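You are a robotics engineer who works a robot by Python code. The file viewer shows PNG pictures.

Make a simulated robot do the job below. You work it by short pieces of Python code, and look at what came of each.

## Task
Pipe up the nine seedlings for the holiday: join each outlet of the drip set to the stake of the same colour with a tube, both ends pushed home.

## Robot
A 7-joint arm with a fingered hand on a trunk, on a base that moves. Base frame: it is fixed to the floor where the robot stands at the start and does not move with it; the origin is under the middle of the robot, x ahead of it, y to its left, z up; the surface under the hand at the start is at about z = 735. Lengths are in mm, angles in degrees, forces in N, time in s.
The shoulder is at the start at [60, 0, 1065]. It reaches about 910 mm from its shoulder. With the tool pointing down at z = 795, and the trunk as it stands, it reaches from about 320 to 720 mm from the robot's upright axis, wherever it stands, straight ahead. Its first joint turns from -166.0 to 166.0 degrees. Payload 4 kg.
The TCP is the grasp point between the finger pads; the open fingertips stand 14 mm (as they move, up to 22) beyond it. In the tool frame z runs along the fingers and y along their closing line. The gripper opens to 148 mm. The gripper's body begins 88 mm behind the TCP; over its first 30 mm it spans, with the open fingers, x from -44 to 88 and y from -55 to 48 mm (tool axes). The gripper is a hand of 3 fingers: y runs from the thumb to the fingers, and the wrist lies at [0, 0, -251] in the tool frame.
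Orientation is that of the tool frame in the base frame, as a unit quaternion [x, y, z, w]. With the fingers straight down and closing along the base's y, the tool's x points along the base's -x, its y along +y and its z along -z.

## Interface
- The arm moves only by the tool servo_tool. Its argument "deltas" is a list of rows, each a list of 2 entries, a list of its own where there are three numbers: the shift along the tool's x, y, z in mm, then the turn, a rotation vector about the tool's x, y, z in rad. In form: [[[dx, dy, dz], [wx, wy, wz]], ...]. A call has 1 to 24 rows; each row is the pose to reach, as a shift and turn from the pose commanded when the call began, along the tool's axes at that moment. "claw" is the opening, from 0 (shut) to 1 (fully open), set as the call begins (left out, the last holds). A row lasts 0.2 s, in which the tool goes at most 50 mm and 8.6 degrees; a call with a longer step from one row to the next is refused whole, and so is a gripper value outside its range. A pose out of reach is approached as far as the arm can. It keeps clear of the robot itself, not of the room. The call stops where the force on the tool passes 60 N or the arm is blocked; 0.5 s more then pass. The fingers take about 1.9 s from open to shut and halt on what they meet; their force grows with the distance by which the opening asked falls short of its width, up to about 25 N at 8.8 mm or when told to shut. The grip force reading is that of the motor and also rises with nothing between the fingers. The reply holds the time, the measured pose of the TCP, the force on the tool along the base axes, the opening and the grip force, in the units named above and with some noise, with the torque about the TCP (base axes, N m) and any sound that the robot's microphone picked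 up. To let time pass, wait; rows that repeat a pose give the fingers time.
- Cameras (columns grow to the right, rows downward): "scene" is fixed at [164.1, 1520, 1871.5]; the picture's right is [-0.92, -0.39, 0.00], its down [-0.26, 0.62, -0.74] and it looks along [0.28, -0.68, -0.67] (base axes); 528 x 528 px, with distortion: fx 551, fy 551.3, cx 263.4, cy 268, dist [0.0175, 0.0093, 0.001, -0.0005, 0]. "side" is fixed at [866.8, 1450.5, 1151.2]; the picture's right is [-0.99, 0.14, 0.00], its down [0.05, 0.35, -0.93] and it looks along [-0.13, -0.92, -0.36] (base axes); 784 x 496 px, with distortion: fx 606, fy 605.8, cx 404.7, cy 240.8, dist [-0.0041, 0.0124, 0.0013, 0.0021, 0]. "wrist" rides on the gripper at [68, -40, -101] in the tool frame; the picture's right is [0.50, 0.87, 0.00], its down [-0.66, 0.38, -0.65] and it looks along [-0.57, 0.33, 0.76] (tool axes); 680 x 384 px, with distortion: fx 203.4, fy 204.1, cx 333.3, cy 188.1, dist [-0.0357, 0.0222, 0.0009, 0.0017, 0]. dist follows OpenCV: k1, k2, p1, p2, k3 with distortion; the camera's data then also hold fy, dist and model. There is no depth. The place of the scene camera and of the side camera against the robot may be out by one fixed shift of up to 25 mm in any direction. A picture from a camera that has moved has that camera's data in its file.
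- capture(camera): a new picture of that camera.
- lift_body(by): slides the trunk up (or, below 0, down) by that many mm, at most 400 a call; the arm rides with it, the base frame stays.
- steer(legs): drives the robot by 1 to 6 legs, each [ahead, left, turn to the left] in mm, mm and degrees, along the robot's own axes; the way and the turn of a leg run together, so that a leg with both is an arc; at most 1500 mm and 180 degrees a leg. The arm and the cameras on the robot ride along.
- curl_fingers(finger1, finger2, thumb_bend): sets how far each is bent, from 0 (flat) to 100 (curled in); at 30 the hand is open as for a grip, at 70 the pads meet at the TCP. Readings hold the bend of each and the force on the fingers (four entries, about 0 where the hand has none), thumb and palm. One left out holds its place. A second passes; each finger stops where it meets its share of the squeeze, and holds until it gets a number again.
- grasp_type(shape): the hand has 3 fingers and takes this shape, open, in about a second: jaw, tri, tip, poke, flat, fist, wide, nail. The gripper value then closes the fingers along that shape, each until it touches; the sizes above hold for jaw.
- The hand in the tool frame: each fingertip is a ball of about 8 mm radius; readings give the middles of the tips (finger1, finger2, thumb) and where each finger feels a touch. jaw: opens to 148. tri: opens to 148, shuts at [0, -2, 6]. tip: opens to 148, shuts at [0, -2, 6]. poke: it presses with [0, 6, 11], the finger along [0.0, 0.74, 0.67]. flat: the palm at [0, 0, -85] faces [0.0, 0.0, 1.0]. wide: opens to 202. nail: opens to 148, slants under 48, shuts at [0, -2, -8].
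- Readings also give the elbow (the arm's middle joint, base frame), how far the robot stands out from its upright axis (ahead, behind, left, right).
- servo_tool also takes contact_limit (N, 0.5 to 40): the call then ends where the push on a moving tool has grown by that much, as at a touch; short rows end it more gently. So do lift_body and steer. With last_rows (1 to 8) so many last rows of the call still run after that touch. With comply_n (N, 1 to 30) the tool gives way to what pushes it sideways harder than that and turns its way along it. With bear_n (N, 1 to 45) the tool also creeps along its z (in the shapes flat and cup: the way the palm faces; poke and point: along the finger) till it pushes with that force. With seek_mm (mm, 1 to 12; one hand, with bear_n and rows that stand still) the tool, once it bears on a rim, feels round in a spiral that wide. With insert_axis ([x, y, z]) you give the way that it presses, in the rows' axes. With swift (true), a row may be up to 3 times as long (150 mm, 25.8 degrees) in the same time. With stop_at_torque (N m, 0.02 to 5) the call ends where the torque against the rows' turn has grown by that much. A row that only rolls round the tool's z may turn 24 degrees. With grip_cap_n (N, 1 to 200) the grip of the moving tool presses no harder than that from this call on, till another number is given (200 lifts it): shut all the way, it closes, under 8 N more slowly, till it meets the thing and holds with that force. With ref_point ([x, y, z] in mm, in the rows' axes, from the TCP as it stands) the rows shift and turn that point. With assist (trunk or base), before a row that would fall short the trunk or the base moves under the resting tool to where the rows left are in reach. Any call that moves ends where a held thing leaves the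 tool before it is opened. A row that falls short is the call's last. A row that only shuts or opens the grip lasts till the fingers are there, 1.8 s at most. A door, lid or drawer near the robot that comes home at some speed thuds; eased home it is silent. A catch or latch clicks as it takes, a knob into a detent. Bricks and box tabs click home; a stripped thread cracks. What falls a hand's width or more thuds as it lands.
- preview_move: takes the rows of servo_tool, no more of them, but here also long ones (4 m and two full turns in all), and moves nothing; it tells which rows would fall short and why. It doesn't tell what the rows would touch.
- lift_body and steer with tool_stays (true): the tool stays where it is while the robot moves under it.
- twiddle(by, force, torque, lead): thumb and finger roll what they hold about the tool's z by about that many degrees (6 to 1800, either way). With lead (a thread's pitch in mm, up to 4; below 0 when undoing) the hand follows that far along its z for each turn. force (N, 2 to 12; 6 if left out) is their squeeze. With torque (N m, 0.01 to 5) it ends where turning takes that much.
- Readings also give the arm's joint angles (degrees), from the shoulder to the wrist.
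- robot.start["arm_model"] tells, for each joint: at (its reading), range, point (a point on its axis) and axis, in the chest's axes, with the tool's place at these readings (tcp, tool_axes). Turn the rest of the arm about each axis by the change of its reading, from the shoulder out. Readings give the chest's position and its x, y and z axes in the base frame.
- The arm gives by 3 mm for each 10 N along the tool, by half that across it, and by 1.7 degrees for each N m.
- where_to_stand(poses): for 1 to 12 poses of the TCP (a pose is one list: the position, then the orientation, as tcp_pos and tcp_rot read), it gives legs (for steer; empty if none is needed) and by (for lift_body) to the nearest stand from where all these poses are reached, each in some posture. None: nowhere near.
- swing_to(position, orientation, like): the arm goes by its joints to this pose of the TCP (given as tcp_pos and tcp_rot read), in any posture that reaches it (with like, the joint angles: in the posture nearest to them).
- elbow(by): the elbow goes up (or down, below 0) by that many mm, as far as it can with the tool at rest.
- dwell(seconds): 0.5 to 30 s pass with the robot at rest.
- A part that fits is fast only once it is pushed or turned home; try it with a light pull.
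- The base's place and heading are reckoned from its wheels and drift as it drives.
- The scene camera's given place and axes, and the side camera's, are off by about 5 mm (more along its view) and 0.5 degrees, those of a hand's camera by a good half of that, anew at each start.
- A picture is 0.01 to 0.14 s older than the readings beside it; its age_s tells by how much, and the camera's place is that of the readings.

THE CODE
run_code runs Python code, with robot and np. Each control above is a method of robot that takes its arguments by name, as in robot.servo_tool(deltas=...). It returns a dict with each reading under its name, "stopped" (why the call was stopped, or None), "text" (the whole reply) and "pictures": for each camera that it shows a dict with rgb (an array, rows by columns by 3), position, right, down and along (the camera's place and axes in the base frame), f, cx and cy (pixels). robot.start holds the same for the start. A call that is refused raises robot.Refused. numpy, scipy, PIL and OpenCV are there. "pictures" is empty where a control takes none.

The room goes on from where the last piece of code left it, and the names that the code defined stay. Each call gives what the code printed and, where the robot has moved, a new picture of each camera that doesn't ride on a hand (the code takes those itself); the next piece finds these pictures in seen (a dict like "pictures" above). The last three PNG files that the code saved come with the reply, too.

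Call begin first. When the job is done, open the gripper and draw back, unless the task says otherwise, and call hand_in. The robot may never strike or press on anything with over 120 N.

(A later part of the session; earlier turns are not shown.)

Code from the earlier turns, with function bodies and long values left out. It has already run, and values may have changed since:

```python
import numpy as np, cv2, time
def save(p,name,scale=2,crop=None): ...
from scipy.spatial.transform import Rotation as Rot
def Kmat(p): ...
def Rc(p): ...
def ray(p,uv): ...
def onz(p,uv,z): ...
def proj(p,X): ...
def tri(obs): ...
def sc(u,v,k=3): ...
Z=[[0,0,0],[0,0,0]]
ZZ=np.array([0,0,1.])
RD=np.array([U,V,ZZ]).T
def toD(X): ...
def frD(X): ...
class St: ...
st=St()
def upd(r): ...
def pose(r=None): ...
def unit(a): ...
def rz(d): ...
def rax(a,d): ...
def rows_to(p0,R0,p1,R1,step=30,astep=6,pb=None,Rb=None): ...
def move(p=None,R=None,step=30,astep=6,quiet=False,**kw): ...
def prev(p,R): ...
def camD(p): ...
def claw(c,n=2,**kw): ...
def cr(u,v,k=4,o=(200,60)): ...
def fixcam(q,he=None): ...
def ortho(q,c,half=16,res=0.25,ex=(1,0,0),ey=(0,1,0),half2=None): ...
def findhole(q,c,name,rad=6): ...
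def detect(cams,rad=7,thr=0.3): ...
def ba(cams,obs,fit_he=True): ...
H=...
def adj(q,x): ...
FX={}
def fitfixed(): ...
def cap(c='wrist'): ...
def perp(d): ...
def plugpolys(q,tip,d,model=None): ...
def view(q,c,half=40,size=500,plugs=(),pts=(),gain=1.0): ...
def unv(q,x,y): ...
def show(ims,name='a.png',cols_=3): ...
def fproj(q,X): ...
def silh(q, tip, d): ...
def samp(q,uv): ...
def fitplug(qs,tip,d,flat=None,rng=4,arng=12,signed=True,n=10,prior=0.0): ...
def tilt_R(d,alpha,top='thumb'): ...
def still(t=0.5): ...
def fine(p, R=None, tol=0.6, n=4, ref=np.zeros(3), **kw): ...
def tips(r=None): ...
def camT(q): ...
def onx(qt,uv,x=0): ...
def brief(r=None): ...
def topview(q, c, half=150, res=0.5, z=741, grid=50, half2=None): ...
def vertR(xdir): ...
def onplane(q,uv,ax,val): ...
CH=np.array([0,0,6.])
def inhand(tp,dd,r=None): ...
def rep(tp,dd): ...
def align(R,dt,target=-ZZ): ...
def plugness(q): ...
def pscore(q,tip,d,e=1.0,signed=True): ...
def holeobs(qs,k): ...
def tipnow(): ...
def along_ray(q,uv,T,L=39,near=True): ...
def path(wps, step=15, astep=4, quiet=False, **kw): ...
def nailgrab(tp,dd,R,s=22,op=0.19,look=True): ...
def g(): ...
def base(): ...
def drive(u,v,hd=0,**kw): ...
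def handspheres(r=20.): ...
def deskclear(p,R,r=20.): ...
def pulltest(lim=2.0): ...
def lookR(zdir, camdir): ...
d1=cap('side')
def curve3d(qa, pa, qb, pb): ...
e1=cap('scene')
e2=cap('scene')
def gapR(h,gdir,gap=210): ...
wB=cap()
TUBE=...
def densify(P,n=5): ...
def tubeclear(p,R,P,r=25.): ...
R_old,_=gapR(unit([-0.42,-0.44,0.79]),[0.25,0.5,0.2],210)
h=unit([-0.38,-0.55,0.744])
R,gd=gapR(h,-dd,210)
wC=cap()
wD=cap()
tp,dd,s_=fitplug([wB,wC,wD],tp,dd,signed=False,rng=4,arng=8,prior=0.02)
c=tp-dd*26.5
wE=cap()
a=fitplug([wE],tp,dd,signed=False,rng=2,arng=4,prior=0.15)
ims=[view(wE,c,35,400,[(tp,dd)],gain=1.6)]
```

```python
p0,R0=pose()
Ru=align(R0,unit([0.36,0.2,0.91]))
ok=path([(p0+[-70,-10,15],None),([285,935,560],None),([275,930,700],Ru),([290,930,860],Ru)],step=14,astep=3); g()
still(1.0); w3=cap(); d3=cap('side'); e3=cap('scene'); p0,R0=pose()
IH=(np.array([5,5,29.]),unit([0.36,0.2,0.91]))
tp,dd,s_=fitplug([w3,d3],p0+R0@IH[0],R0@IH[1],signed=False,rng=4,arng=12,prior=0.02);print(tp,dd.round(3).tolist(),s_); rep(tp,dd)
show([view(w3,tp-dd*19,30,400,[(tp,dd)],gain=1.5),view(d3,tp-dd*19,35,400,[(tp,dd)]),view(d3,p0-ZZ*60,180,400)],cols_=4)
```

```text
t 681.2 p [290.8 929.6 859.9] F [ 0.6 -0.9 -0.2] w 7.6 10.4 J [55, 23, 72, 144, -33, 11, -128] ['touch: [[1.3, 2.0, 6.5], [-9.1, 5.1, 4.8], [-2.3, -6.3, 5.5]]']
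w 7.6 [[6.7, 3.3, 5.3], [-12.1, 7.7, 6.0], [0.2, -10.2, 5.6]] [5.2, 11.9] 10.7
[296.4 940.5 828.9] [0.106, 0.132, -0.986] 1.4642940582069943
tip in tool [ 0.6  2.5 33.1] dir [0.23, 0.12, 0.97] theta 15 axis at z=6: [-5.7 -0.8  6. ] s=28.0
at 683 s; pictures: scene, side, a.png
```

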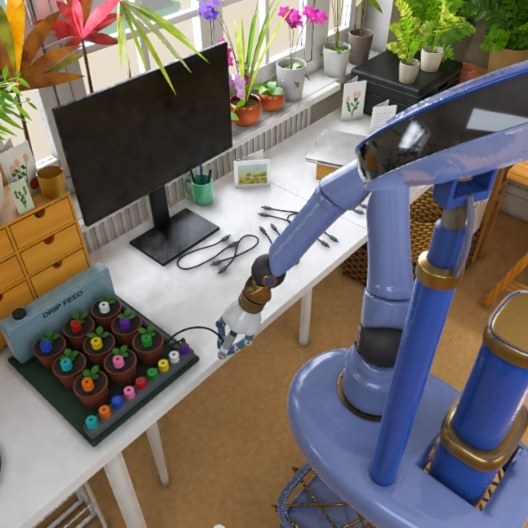

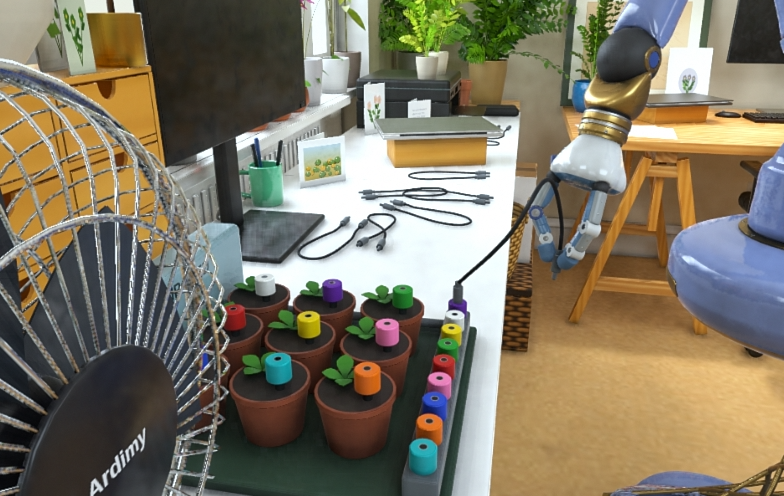

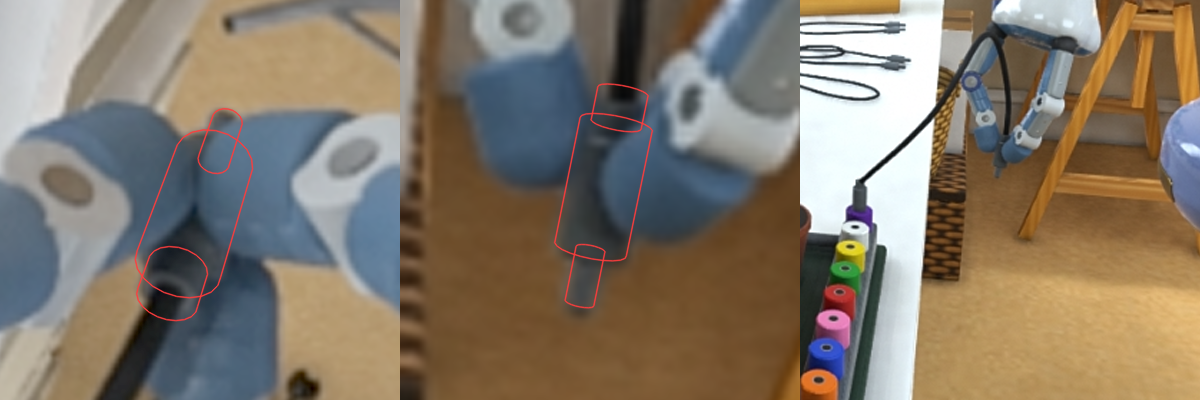

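```python
import inspect
print(pose()); print(base()); 
try:
    g()
except Exception as e: print(e)
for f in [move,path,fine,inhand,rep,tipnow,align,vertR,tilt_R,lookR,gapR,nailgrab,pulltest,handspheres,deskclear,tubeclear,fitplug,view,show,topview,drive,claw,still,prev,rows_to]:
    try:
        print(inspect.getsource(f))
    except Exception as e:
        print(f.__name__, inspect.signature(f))
qs=cap('scene');qd=cap('side');qw=cap('wrist')
from PIL import Image
Image.fromarray(qs['rgb']).save('a_scene.png');Image.fromarray(qw['rgb']).save('a_wrist.png')
```

```text
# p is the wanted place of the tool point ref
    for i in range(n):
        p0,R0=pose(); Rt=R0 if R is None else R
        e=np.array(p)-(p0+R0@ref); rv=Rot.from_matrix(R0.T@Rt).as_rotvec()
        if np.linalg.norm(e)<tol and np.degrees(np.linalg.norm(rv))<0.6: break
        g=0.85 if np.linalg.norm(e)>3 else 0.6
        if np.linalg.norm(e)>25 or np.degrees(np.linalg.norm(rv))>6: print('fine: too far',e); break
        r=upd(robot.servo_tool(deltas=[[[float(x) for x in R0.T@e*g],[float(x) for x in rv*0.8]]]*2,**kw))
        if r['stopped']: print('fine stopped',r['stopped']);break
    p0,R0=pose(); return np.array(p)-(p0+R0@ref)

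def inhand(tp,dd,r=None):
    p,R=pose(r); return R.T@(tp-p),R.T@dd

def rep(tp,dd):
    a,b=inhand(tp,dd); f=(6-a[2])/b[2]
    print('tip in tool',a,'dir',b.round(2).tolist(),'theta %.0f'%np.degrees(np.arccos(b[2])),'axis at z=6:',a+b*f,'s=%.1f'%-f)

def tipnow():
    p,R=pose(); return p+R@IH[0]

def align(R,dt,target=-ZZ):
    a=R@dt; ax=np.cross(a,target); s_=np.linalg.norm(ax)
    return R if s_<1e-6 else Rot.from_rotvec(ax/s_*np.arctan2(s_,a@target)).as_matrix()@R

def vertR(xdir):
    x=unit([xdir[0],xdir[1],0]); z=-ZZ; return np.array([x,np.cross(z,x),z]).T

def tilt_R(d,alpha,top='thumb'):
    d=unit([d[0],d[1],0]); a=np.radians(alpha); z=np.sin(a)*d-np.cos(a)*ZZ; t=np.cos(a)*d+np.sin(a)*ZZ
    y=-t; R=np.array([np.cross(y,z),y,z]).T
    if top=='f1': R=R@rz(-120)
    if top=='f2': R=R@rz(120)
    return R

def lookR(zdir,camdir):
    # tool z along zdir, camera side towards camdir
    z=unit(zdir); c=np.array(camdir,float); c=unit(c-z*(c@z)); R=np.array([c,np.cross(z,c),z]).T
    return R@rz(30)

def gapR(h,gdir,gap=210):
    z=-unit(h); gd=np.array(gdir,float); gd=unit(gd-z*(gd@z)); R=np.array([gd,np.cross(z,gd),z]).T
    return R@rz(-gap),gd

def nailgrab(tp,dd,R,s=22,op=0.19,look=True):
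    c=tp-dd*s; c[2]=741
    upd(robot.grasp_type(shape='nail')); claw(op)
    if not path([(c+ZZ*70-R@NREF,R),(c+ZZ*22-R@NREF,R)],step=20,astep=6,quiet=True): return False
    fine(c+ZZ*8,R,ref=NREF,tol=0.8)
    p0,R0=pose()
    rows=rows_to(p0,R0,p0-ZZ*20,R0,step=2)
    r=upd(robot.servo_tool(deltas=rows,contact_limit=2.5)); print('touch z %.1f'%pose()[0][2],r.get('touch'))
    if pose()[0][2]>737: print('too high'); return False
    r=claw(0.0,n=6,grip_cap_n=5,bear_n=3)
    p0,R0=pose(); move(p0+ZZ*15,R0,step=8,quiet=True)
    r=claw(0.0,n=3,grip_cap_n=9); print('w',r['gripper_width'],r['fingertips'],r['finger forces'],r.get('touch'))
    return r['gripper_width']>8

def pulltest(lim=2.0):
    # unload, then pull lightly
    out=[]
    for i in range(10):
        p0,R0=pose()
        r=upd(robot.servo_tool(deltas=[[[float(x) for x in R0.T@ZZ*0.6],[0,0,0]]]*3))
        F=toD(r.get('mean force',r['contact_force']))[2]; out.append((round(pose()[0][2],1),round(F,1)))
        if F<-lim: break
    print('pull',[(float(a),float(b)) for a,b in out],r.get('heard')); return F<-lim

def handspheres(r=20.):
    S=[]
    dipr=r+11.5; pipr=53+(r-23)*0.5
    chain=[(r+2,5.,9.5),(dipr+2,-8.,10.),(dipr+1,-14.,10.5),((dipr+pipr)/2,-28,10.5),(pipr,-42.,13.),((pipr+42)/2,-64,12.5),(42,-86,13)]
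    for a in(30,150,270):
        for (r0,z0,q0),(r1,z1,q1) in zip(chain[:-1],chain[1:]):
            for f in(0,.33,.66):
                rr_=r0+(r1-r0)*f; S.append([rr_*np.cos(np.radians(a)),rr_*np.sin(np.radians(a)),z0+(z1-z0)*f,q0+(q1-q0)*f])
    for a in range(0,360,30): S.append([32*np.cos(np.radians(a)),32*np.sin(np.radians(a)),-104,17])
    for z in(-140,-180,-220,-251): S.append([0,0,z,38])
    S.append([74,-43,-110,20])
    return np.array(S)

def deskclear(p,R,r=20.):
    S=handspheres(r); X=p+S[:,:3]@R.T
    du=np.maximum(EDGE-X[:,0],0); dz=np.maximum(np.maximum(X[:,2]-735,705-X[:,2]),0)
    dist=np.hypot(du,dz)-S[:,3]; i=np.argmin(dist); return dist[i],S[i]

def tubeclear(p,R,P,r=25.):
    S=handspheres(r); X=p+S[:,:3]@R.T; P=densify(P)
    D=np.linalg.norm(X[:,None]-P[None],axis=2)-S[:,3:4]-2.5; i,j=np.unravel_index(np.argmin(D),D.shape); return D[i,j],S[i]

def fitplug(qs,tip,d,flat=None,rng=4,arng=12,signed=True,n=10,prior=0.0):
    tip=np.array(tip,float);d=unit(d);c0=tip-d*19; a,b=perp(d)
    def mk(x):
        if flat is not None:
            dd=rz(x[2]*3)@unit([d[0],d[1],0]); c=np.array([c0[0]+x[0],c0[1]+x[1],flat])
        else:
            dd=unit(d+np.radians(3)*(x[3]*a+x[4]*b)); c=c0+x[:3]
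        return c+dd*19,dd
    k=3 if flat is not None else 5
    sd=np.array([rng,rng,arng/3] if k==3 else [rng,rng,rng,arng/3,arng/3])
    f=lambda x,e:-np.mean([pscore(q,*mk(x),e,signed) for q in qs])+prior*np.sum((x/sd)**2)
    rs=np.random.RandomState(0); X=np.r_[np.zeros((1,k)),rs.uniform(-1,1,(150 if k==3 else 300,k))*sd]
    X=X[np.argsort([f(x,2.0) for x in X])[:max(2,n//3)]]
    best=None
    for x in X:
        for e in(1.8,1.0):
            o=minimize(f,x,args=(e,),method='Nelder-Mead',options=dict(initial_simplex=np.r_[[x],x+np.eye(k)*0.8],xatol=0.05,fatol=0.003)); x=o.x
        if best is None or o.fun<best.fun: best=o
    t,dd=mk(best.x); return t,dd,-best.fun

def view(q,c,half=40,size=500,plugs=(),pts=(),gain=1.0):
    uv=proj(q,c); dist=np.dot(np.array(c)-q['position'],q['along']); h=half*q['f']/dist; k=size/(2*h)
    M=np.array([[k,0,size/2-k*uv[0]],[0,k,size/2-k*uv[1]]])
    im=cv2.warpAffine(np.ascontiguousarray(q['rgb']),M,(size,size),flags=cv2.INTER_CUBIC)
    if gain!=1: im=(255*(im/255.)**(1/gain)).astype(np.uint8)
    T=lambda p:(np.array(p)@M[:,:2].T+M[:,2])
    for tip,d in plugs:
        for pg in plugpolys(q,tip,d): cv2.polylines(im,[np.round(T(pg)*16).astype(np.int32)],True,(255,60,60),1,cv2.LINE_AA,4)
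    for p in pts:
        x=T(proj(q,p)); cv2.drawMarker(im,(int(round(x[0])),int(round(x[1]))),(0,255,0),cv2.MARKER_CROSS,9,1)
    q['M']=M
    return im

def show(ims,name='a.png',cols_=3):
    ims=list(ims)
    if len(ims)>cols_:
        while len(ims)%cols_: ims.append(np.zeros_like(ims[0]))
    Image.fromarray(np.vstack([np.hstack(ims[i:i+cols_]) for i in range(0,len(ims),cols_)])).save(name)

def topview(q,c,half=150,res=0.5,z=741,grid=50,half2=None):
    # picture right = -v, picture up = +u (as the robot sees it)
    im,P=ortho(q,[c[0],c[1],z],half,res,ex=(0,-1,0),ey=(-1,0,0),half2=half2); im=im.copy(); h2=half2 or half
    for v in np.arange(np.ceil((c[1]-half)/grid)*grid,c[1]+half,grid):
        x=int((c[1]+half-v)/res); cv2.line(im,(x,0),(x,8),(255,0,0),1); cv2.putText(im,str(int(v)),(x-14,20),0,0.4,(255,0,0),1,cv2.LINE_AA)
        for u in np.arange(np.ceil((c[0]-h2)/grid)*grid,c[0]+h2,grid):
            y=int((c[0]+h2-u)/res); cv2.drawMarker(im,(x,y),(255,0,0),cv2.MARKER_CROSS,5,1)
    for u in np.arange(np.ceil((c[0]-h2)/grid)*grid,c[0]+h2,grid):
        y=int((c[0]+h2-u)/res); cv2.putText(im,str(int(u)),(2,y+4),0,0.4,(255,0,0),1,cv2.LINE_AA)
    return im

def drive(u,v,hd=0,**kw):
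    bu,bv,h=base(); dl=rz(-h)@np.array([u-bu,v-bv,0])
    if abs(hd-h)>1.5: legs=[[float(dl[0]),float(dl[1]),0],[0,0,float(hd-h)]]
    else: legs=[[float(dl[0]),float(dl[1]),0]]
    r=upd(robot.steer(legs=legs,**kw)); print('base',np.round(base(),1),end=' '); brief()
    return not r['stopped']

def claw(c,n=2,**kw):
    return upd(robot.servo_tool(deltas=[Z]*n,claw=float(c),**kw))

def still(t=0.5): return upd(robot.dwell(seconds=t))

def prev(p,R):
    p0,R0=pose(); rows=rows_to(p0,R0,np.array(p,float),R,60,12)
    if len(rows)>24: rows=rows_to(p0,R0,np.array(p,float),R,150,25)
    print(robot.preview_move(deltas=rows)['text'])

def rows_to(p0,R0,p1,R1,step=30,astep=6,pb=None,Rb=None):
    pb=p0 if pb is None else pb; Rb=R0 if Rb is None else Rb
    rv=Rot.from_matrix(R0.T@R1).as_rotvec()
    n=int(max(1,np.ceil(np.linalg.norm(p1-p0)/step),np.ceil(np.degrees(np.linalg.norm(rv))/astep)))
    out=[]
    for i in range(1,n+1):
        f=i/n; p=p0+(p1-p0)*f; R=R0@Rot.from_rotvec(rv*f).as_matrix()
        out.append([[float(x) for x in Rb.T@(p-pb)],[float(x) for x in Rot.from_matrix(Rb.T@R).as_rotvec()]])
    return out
at 683 s; pictures: a_scene.png, a_wrist.png
```

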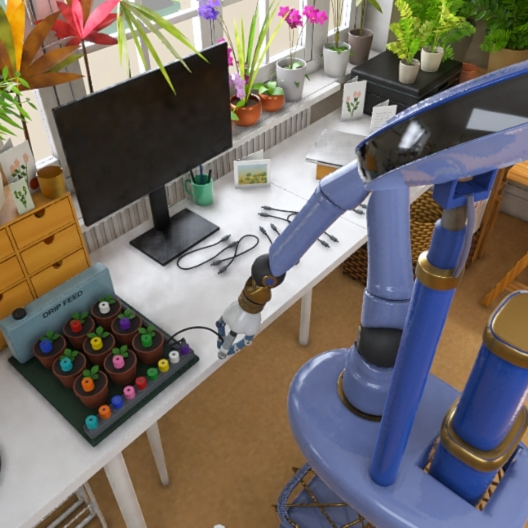

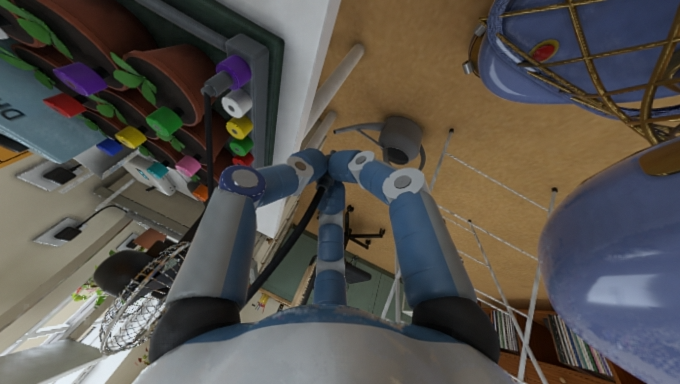

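```python
print(pose()); print(base()); g()
print(list(st.r.keys()))
p,R=pose()
show([view(qd,p,120,500,plugs=[(tp,dd)]),view(qs,p,120,500,plugs=[(tp,dd)])],'a.png')
Image.fromarray(qd['rgb']).save('a_side.png')
```

```text
(array([290.8, 929.7, 859.8]), array([[-0.1, -1. ,  0.2],
       [-0.9,  0.2,  0.3],
       [-0.4, -0.2, -0.9]]))
(np.float64(-93.46928670754814), np.float64(791.0941741931755), 0.5999999999999979)
w 7.7 [[6.7, 3.3, 5.3], [-12.1, 7.7, 6.0], [0.2, -10.2, 5.6]] [5.6, 12.3] 10.9
['stopped', 'text', 'time_s', 'tcp_pos', 'tcp_rot', 'contact_force', 'mean force', 'moment', 'gripper_width', 'gripper_force', 'shape', 'bend', 'finger forces', 'fingertips', 'touch', 'joint angles', 'elbow', 'trunk travel left (down, up)', 'robot x, y, heading', 'stands out', 'chest position', 'chest axes', 'pictures']
at 683 s; pictures: a.png, a_side.png
```

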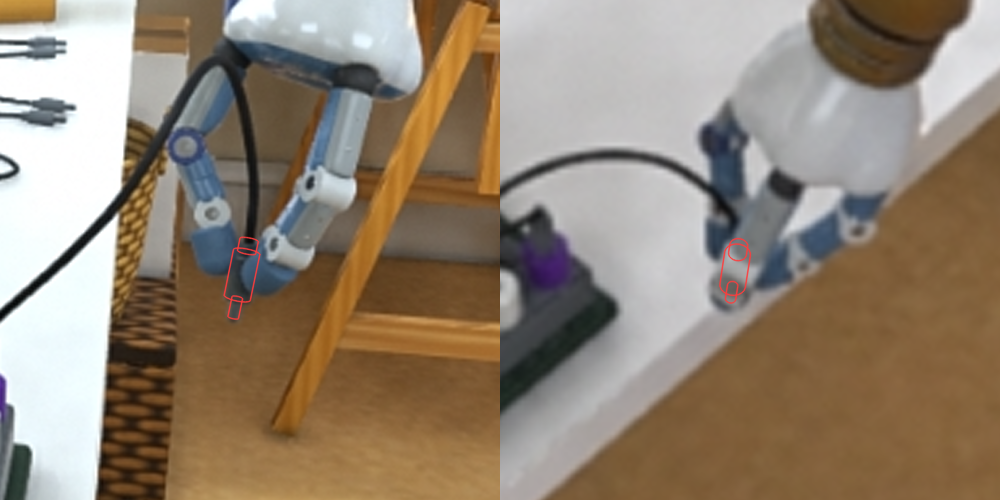

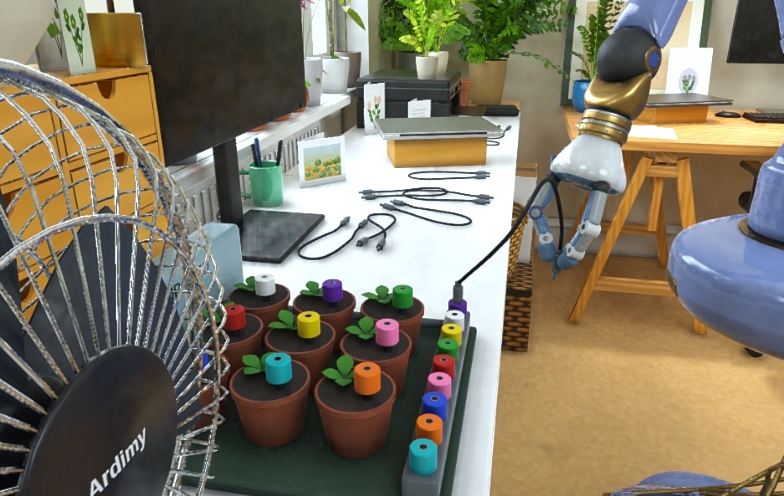

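```python
p0,R0=pose()
IH=inhand(tp,dd); print(IH)
Ra=align(R0,IH[1])
def yawR(R,deg): return rz(deg)@R   # ccw from above
def gaphead(R,gap=210):
    d=R@np.array([np.cos(np.radians(gap)),np.sin(np.radians(gap)),0]); return np.degrees(np.arctan2(d[1],d[0]))
print(gaphead(Ra))
ok=path([((310,945,950),yawR(Ra,-30)),((385,1010,960),yawR(Ra,-85))],step=15,astep=4)
g()
qs=cap('scene');qd=cap('side');qw=cap('wrist')
p,R=pose()
show([view(qd,p,180,500,plugs=[(tipnow(),R@IH[1])]),view(qs,p,180,500,plugs=[(tipnow(),R@IH[1])])],'a.png')
Image.fromarray(qw['rgb']).save('a_wrist.png')
```

```text
(array([ 0.6,  2.5, 33.1]), array([0.2, 0.1, 1. ]))
52.41002892211428
t 687.5 p [ 385.6 1011.4  959.7] F [-0.1 -0.3 -0.1] w 7.7 9.6 J [3, 26, 48, 101, -38, 62, -27] ['touch: [[1.5, 1.7, 6.2], [-8.8, 4.7, 4.7], [-1.7, -5.8, 5.3]]']
w 7.7 [[6.7, 3.3, 5.3], [-11.8, 8.0, 4.7], [0.2, -10.2, 5.6]] [5.1, 12.6] 11.9
at 688 s; pictures: scene, side, a.png, a_wrist.png
```

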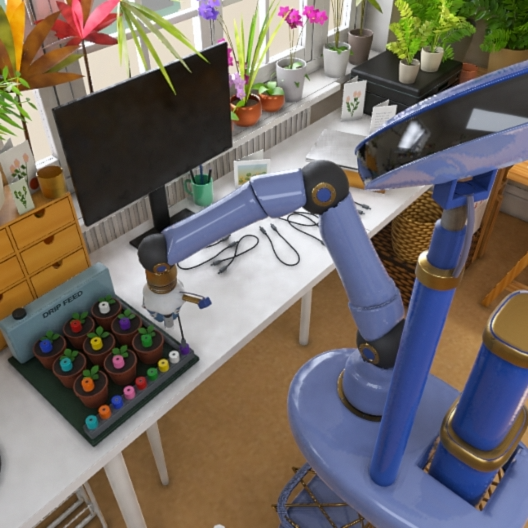

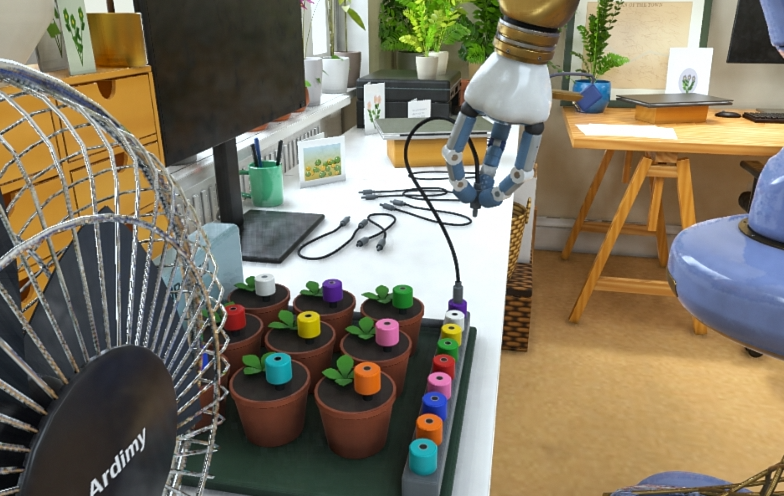

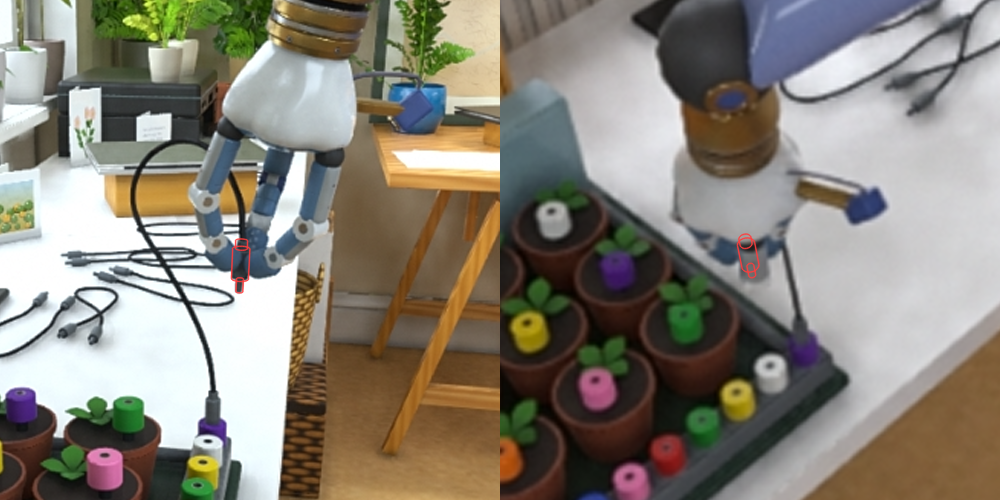

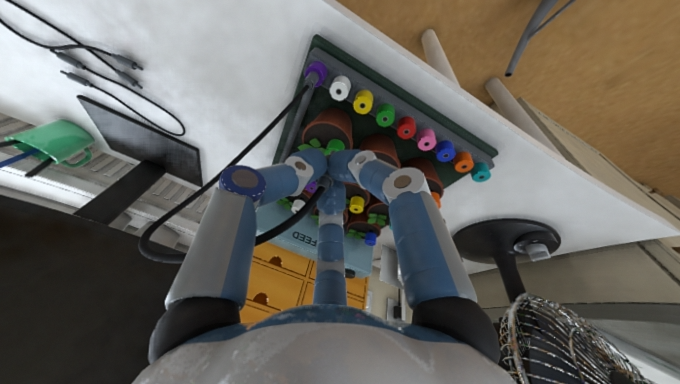

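```python
ok=path([((480,1030,940),yawR(Ra,-140))],step=15,astep=4); g()
ok=drive(10,830,0,tool_stays=True); g()
p,R=pose(); Rs=align(R,IH[1])
ok=move(H['s_purple']+ZZ*35-Rs@IH[0],Rs,step=12); g()
still()
qs=cap('scene');qd=cap('side');qw=cap('wrist')
p,R=pose()
pts=list(H.values())
show([view(qd,tipnow(),60,500,plugs=[(tipnow(),R@IH[1])],pts=pts),view(qs,tipnow(),60,500,plugs=[(tipnow(),R@IH[1])],pts=pts),view(qw,tipnow(),70,500,plugs=[(tipnow(),R@IH[1])],pts=pts)],'a.png')
Image.fromarray(qw['rgb']).save('a_wrist.png')
```

```text
t 691.2 p [ 479.2 1029.8  940.5] F [-0.3  0.3 -0.8] w 7.7 10.0 J [-15, 49, 30, 59, -34, 86, 12] ['touch: [[2.8, 2.5, 5.5], [-9.1, 3.9, 5.3], [-2.2, -6.0, 4.8]]']
w 7.7 [[6.7, 3.3, 5.3], [-11.8, 8.0, 4.7], [0.2, -10.2, 5.6]] [5.1, 12.7] 12.1
base [ 12.2 828.3   0.5] t 694.1 p [ 479.7 1029.1  940.2] F [-0.1 -0.6 -1.7] w 7.8 9.7 J [-7, 30, 34, 94, -30, 72, 19] ['touch: [[1.5, 2.3, 6.1], [-9.3, 5.3, 5.5], [-1.5, -6.4, 4.5]]']
w 7.8 [[6.7, 3.3, 5.3], [-12.1, 8.2, 5.9], [0.2, -10.2, 5.6]] [5.3, 13.6] 12.8
err 2.7 0.2 t 696.0 p [ 552.5 1034.7  906.1] F [-0.1 -0.   0.2] w 7.8 10.3 J [-10, 43, 30, 77, -34, 75, 15] ['touch: [[1.8, 2.1, 6.0], [-8.8, 4.7, 5.8], [-2.1, -6.3, 5.2]]']
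w 7.8 [[6.7, 3.3, 5.3], [-12.1, 8.2, 5.9], [0.2, -10.2, 5.6]] [5.3, 13.5] 12.7
at 696 s; pictures: scene, side, a.png, a_wrist.png
```

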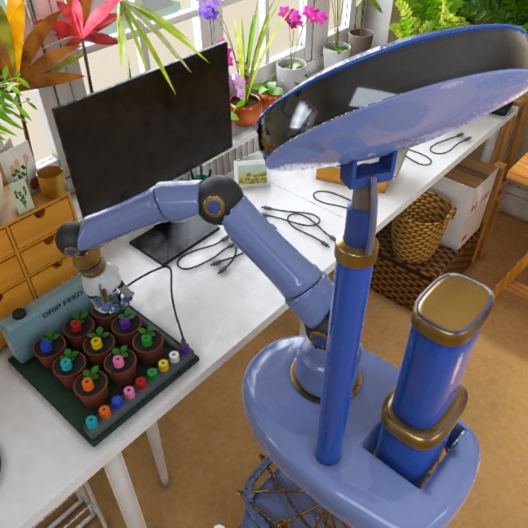

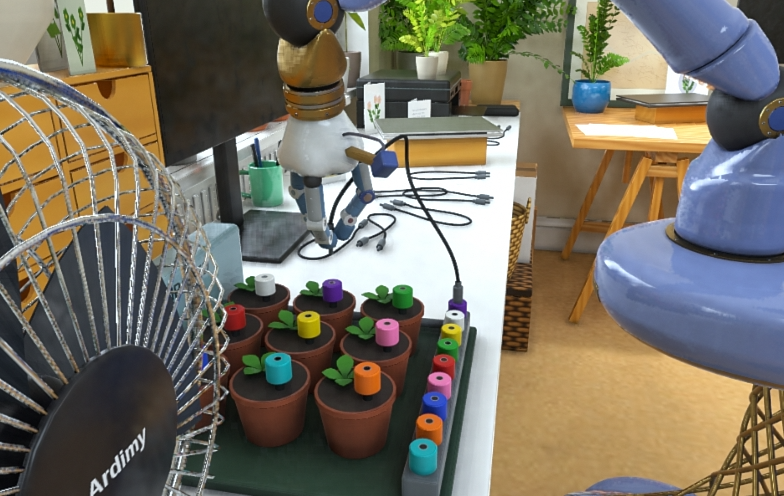

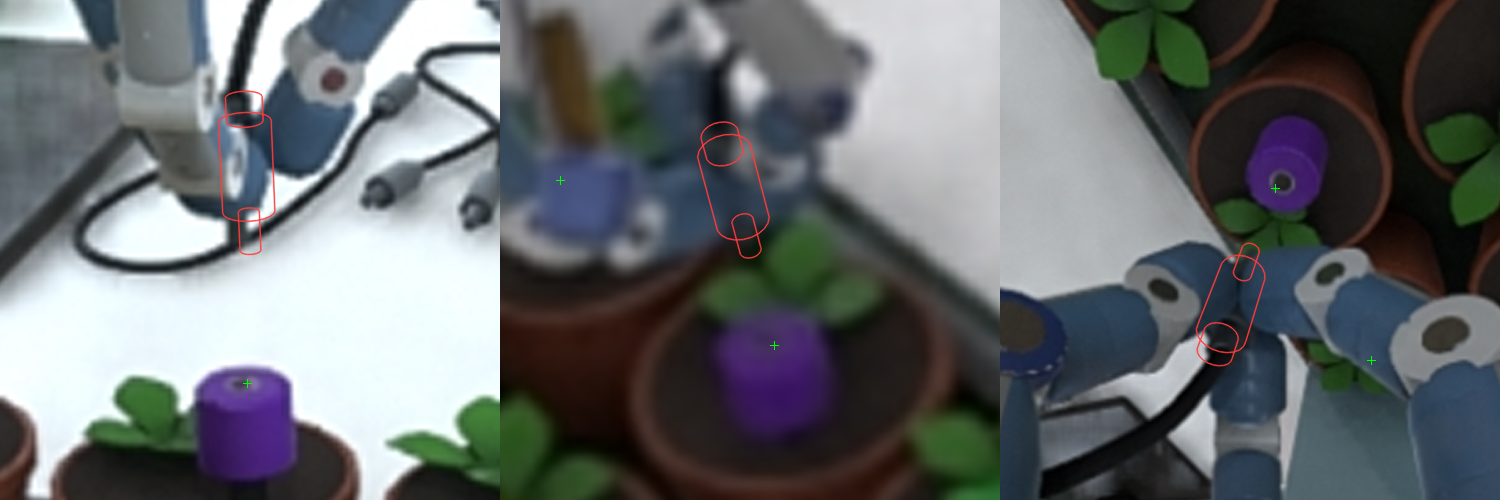

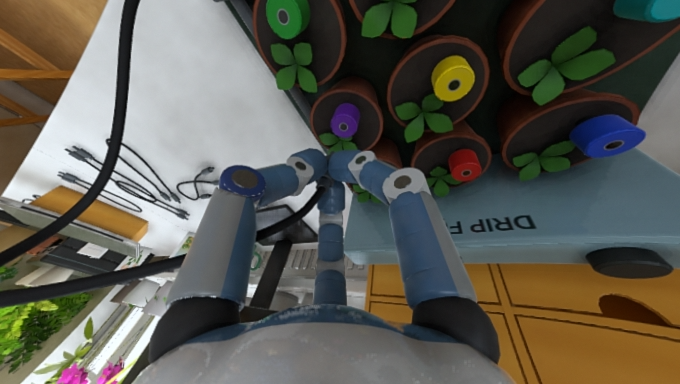

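```python
print(holeobs([qw],'s_purple'),holeobs([qw],'s_yellow'),holeobs([qw],'s_red'),holeobs([qw],'s_green'),holeobs([qw],'s_blue'))
```

```text
  hole s_purple wristfix [-1.2  3.   0. ] 0.68
  hole s_yellow wristfix [-1.5  3.2  0. ] 0.76
  hole s_red wristfix [-0.5  3.5  0. ] 0.53
  hole s_green wristfix [-0.8  2.5  0. ] 0.66
  hole s_blue wristfix [-1.   3.8  0. ] 0.0
[(array([-1.2,  3. ,  0. ]), np.float32(0.6767566))] [(array([-1.5,  3.2,  0. ]), np.float32(0.75931))] [(array([-0.5,  3.5,  0. ]), np.float32(0.5296179))] [(array([-0.8,  2.5,  0. ]), np.float32(0.6584596))] [(array([-1. ,  3.8,  0. ]), 0)]
at 696 s; pictures: none, as the robot has not moved
```

```python
class _C: pass
COR=_C(); COR.R=np.eye(3); COR.t=np.zeros(3)
def pose(r=None):
    r=r or st.r
    return COR.R@toD(r['tcp_pos'])+COR.t, COR.R@RD.T@Rot.from_quat(r['tcp_rot']).as_matrix()
def base():
    x,y,h=st.r['robot x, y, heading']; b=COR.R@toD([x,y,0])+COR.t; return float(b[0]),float(b[1]),float(h+18.7+np.degrees(np.arctan2(COR.R[1,0],COR.R[0,0])))
def toOdo(p,R):
    return [float(x) for x in frD(COR.R.T@(np.array(p,float)-COR.t))],[float(x) for x in Rot.from_matrix(RD@COR.R.T@R).as_quat()]
def xf(q,Rm,t):
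    o=dict(q); o['position']=Rm@q['position']+t
    for k in('right','down','along'): o[k]=Rm@q[k]
    return o
def cap(c='wrist'):
    q=camD(robot.capture(camera=c)['pictures'][c]); q['tp'],q['tR']=pose(); q['name']=c
    if c=='wrist':
        return fixcam(xf(q,COR.R,COR.t))
    return adj(q,FX[c])
DONE={'o_purple'}
def register(q,rad=6,thr=0.5,apply=True,yaw=True):
    A=[];B=[];N=[];Wt=[]
    for k,h in H.items():
        if k in DONE: continue
        dep=(h-q['position'])@q['along']; 
        if dep<40: continue
        uv=proj(q,h); d=h-q['position']; dist=np.linalg.norm(d)
        if not(15<uv[0]<665 and 12<uv[1]<372) or dist>330 or -d[2]/dist<0.45: continue
        X,s_,_=findhole(q,h,k,rad)
        if s_>thr: A.append(X);B.append(h);N.append(k);Wt.append((-d[2]/dist)/dist*150)
    if not A: print('no holes'); return q
    A=np.array(A);B=np.array(B);Wt=np.array(Wt)**2
    m=np.median((B-A),axis=0); keep=np.linalg.norm(B-A-m,axis=1)<3
    print('reg',[(k,(b-a)[:2].round(1).tolist()) for k,a,b in zip(N,A,B)])
    A=A[keep];B=B[keep];Wt=Wt[keep]
    ca=np.average(A,0,Wt);cb=np.average(B,0,Wt);a=A-ca;b=B-cb
    th=(Wt*(a[:,0]*b[:,1]-a[:,1]*b[:,0])).sum()/((Wt*(a[:,:2]**2).sum(1)).sum()+15000) if yaw else 0
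    Rm=rz(np.degrees(th)); t=cb-Rm@ca; t[2]=0
    print('shift',(cb-ca)[:2].round(1),'yaw %.2f'%np.degrees(th),'n',keep.sum())
    if apply:
        COR.R=Rm@COR.R; COR.t=Rm@COR.t+t
    return xf(q,Rm,t)
qw=register(cap('wrist'))
p,R=pose(); t0=tipnow(); d0=R@IH[1]
print(t0,d0)
show([view(qd,t0-d0*10,35,600,plugs=[(t0,d0)],pts=pts),view(qd,t0-d0*10,35,600),view(qw,t0-d0*20,40,600,gain=1.6)],'a.png')
```

```text
reg [('s_green', [0.8, -2.5]), ('s_purple', [1.2, -3.0]), ('s_yellow', [1.5, -3.2]), ('s_red', [0.2, -3.5]), ('s_blue', [1.0, -3.8])]
shift [ 1. -3.] yaw -0.11 n 5
[ 556.1 1025.2  873.8] [ 0.  0. -1.]
at 696 s; pictures: a.png
```

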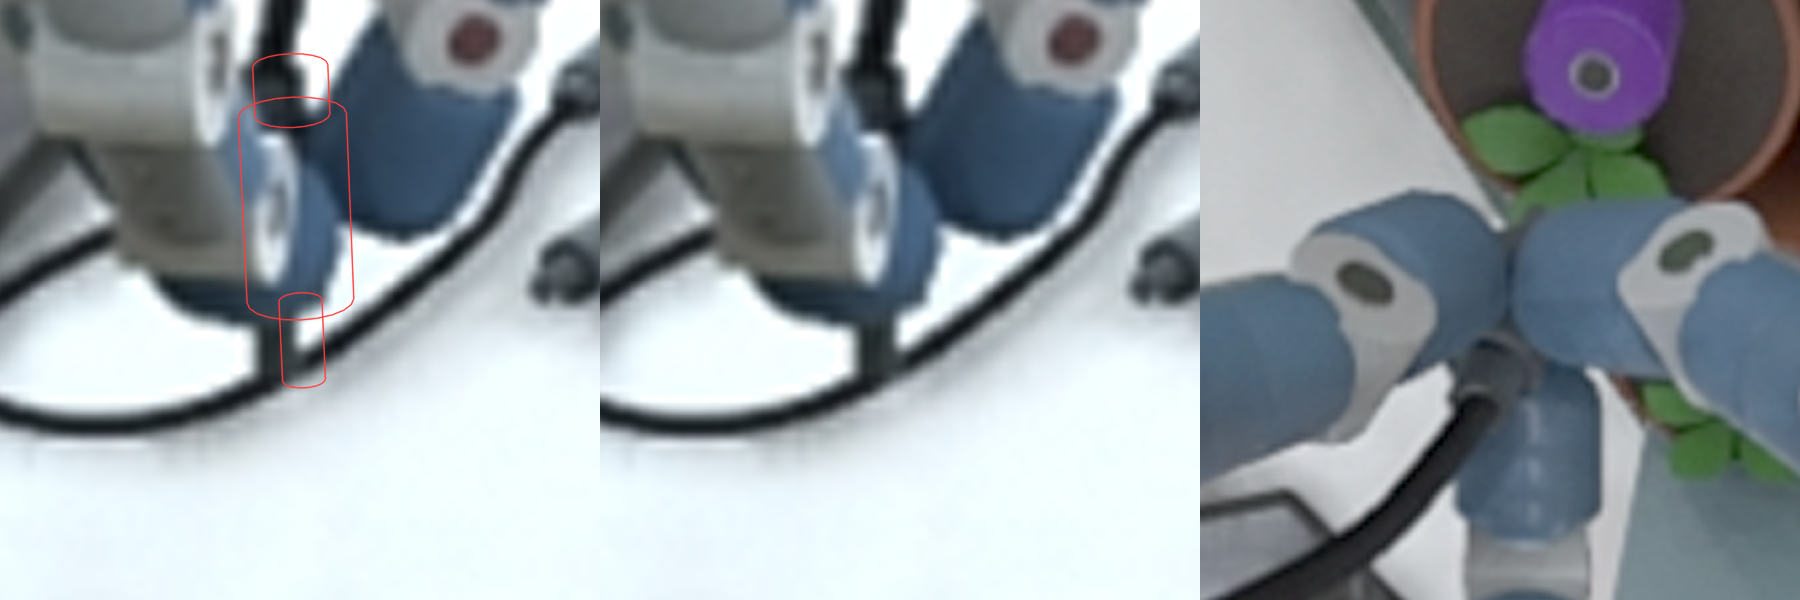

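```python
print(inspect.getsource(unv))
Xt,e1=tri([(qd,unv(qd,(277,372))),(qw,unv(qw,(337,219)))])
Xc,e2=tri([(qd,unv(qd,(274,72))),(qw,unv(qw,(285,392)))])
print(Xt,e1,Xc,e2,np.linalg.norm(Xt-Xc),unit(Xt-Xc).round(3).tolist())
t1,d1=Xt,unit(Xt-Xc)
show([view(qd,t0-d0*10,35,600,plugs=[(t1,d1)],pts=pts),view(qw,t0-d0*20,40,600,gain=1.6,plugs=[(t1,d1)]),view(qw,t0-d0*20,40,600,gain=1.6,plugs=[(t0,d0)])],'a.png')
rep(t1,d1)
```

```text
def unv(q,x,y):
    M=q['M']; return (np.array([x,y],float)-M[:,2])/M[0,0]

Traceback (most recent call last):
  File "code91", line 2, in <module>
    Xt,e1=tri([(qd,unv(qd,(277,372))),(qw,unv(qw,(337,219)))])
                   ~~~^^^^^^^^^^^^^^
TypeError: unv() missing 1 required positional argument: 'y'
at 696 s; pictures: none, as the robot has not moved
```

```python
Xt,e1=tri([(qd,unv(qd,277,372)),(qw,unv(qw,337,219))])
Xc,e2=tri([(qd,unv(qd,274,72)),(qw,unv(qw,285,392))])
print(Xt,e1,Xc,e2,np.linalg.norm(Xt-Xc),unit(Xt-Xc).round(3).tolist())
t1,d1=Xt,unit(Xt-Xc)
show([view(qd,t0-d0*10,35,600,plugs=[(t1,d1)],pts=pts),view(qw,t0-d0*20,40,600,gain=1.6,plugs=[(t1,d1)]),view(qw,t0-d0*20,40,600,gain=1.6,plugs=[(t0,d0)])],'a.png')
rep(t1,d1)
```

```text
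[ 558.9 1024.7  874. ] [array([0.4, 0.3]), array([0.3, 0.7])] [ 556.1 1028.4  912.5] [array([0.6, 0.5]), array([0.3, 1.4])] 38.78633038371674 [0.071, -0.094, -0.993]
tip in tool [-1.3  4.6 33.1] dir [0.11, 0.12, 0.99] theta 9 axis at z=6: [-4.2  1.2  6. ] s=27.5
at 696 s; pictures: a.png
```

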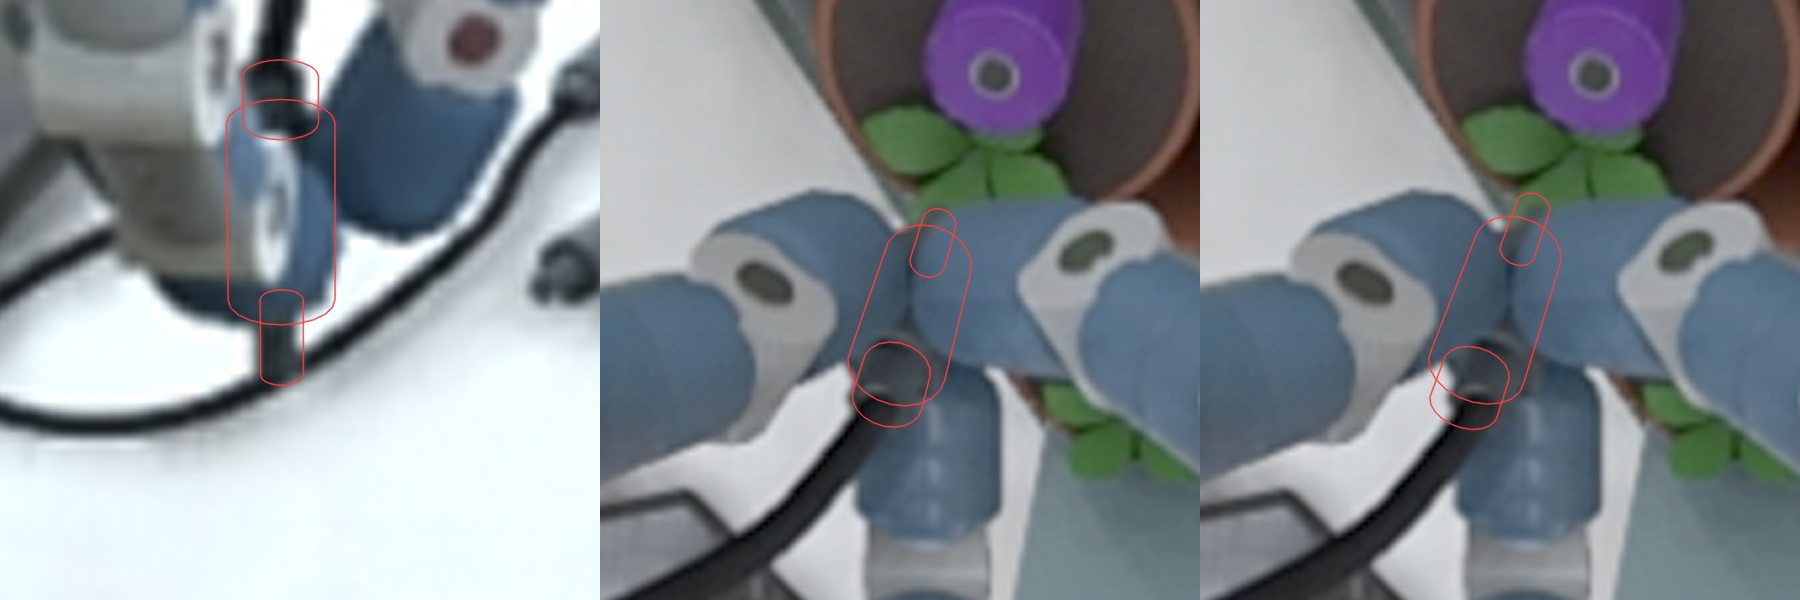

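```python
IH=inhand(t1,d1)
def hover(k,h=7):
    p,R=pose(); Rs=align(R,IH[1])
    if np.linalg.norm(H[k]+ZZ*h-tipnow())>10 or np.degrees(Rot.from_matrix(R.T@Rs).magnitude())>3:
        move(H[k]+ZZ*(h+5)-Rs@IH[0],Rs,step=8,astep=3,quiet=True)
    e=fine(H[k]+ZZ*h,Rs,tol=0.5,n=5,ref=IH[0]); print('hover err',e); return Rs
def look3(c=None,half=35,size=500,name='a.png',plug=True):
    global qs,qd,qw
    still(); qs=cap('scene');qd=cap('side');qw=cap('wrist')
    p,R=pose(); c=tipnow() if c is None else c
    pl=[(tipnow(),R@IH[1])] if plug else []
    pts=list(H.values())
    show([view(qd,c,half,size,plugs=pl,pts=pts),view(qs,c,half*1.5,size,plugs=pl,pts=pts),view(qw,c,half*1.3,size,plugs=pl,pts=pts,gain=1.4)],name)
hover('s_purple'); look3(); g()
```

```text
hover err [1.  2.  0.3]
w 7.8 [[6.7, 3.3, 5.3], [-12.1, 8.2, 5.9], [0.2, -10.2, 5.6]] [5.2, 13.0] 12.7
at 702 s; pictures: scene, side, a.png
```

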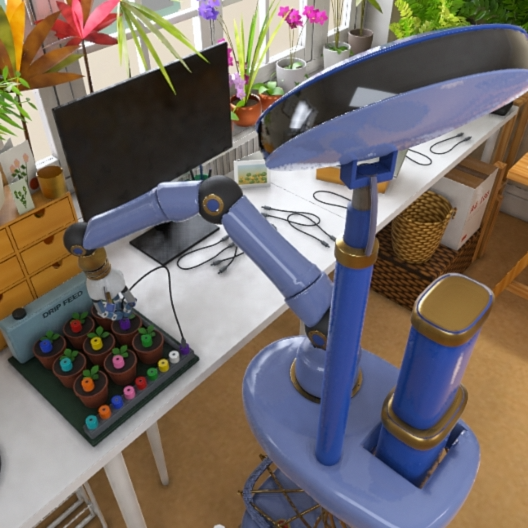

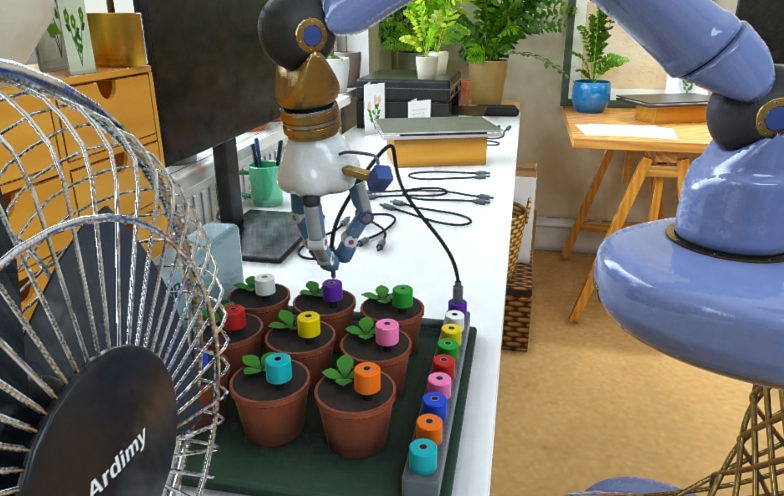

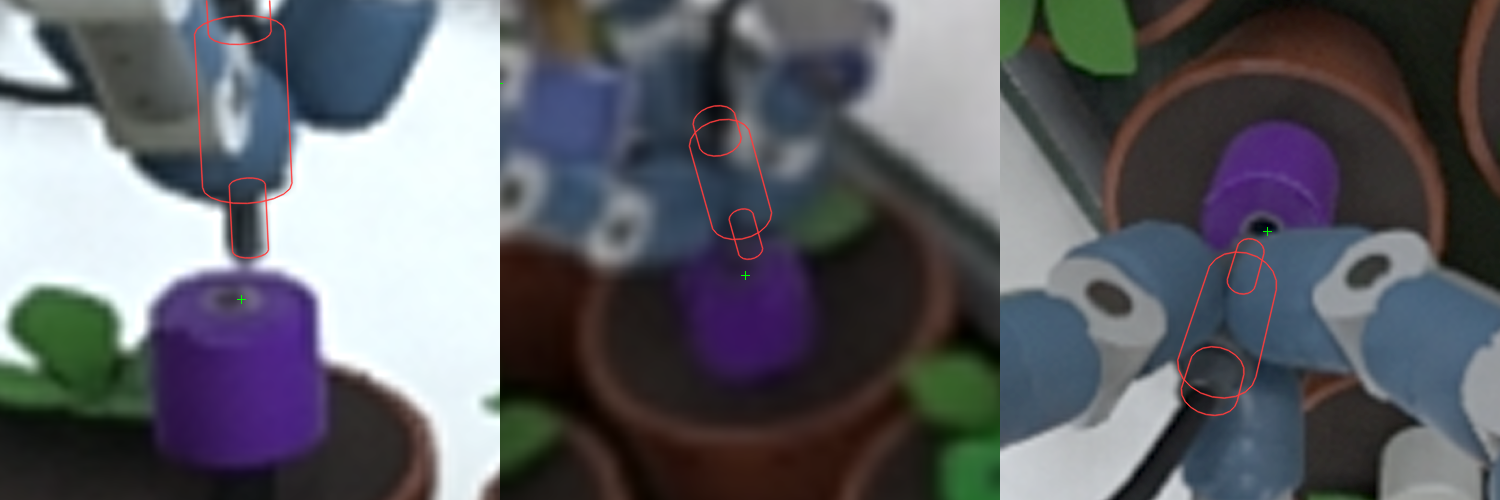

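```python
def nudge(d,n=3):
    p0,R0=pose(); upd(robot.servo_tool(deltas=[[[float(x) for x in R0.T@np.array(d,float)],[0,0,0]]]*n)); print('nudged',pose()[0]-p0)
def push(k,bear=10,seek=3):
    p0,R0=pose(); h=tipnow()[2]-H[k][2]
    r=upd(robot.servo_tool(deltas=rows_to(p0,R0,p0-ZZ*(h+12),R0,step=1)[:24],contact_limit=4))
    print('touch: tip rel',tipnow()-H[k],r['stopped'],toD(r['contact_force']),r.get('heard')); g()
    if tipnow()[2]-H[k][2]<-11.5 and not r['stopped']: print('no contact'); return
    p0,R0=pose()
    r=upd(robot.servo_tool(deltas=[Z]*6,bear_n=bear,seek_mm=seek,insert_axis=[float(x) for x in R0.T@-ZZ]))
    print('seek: tip rel',tipnow()-H[k]); brief(); g()
nudge((1.4,0.4,0)); print(tipnow()-H['s_purple'])
push('s_purple'); look3(H['s_purple']+ZZ*8)
```

```text
nudged [2.7 0.8 0.8]
[ 1.7 -1.2  7.5]
touch: tip rel [-0.1  0.  -2.9] stopped in row 13: the force on the tool changed by as much as was asked; the commanded pose now lies on the row's line, as far along as the tool got [ 0.4 -0.1  0.7] None
w 7.7 [[6.7, 3.3, 5.3], [-12.1, 8.2, 5.9], [1.1, -11.5, 4.5]] [5.9, 13.9] 12.5
seek: tip rel [ -0.6   0.6 -10.5]
t 719.0 p [ 554.4 1033.1  860.5] F [-0.1  0.5  5.6] w 9.2 10.2 J [-9, 48, 30, 76, -31, 72, 12] ['touch: [[0.7, 2.3, 6.0], [-8.8, 3.6, 5.4], [-2.1, -6.0, 4.6]]', 'the tool went since the first touch: [0.2, 2.0, -6.6]', 'heard: snap', 'stopped in row 6: it sank and bears again, or is held from two sides; the commanded pose is now the measured o']
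w 9.2 [[5.8, 3.6, 4.8], [-11.9, 8.3, 5.0], [1.1, -11.5, 4.5]] [5.9, 13.9] 13.8
at 719 s; pictures: scene, side, a.png
```

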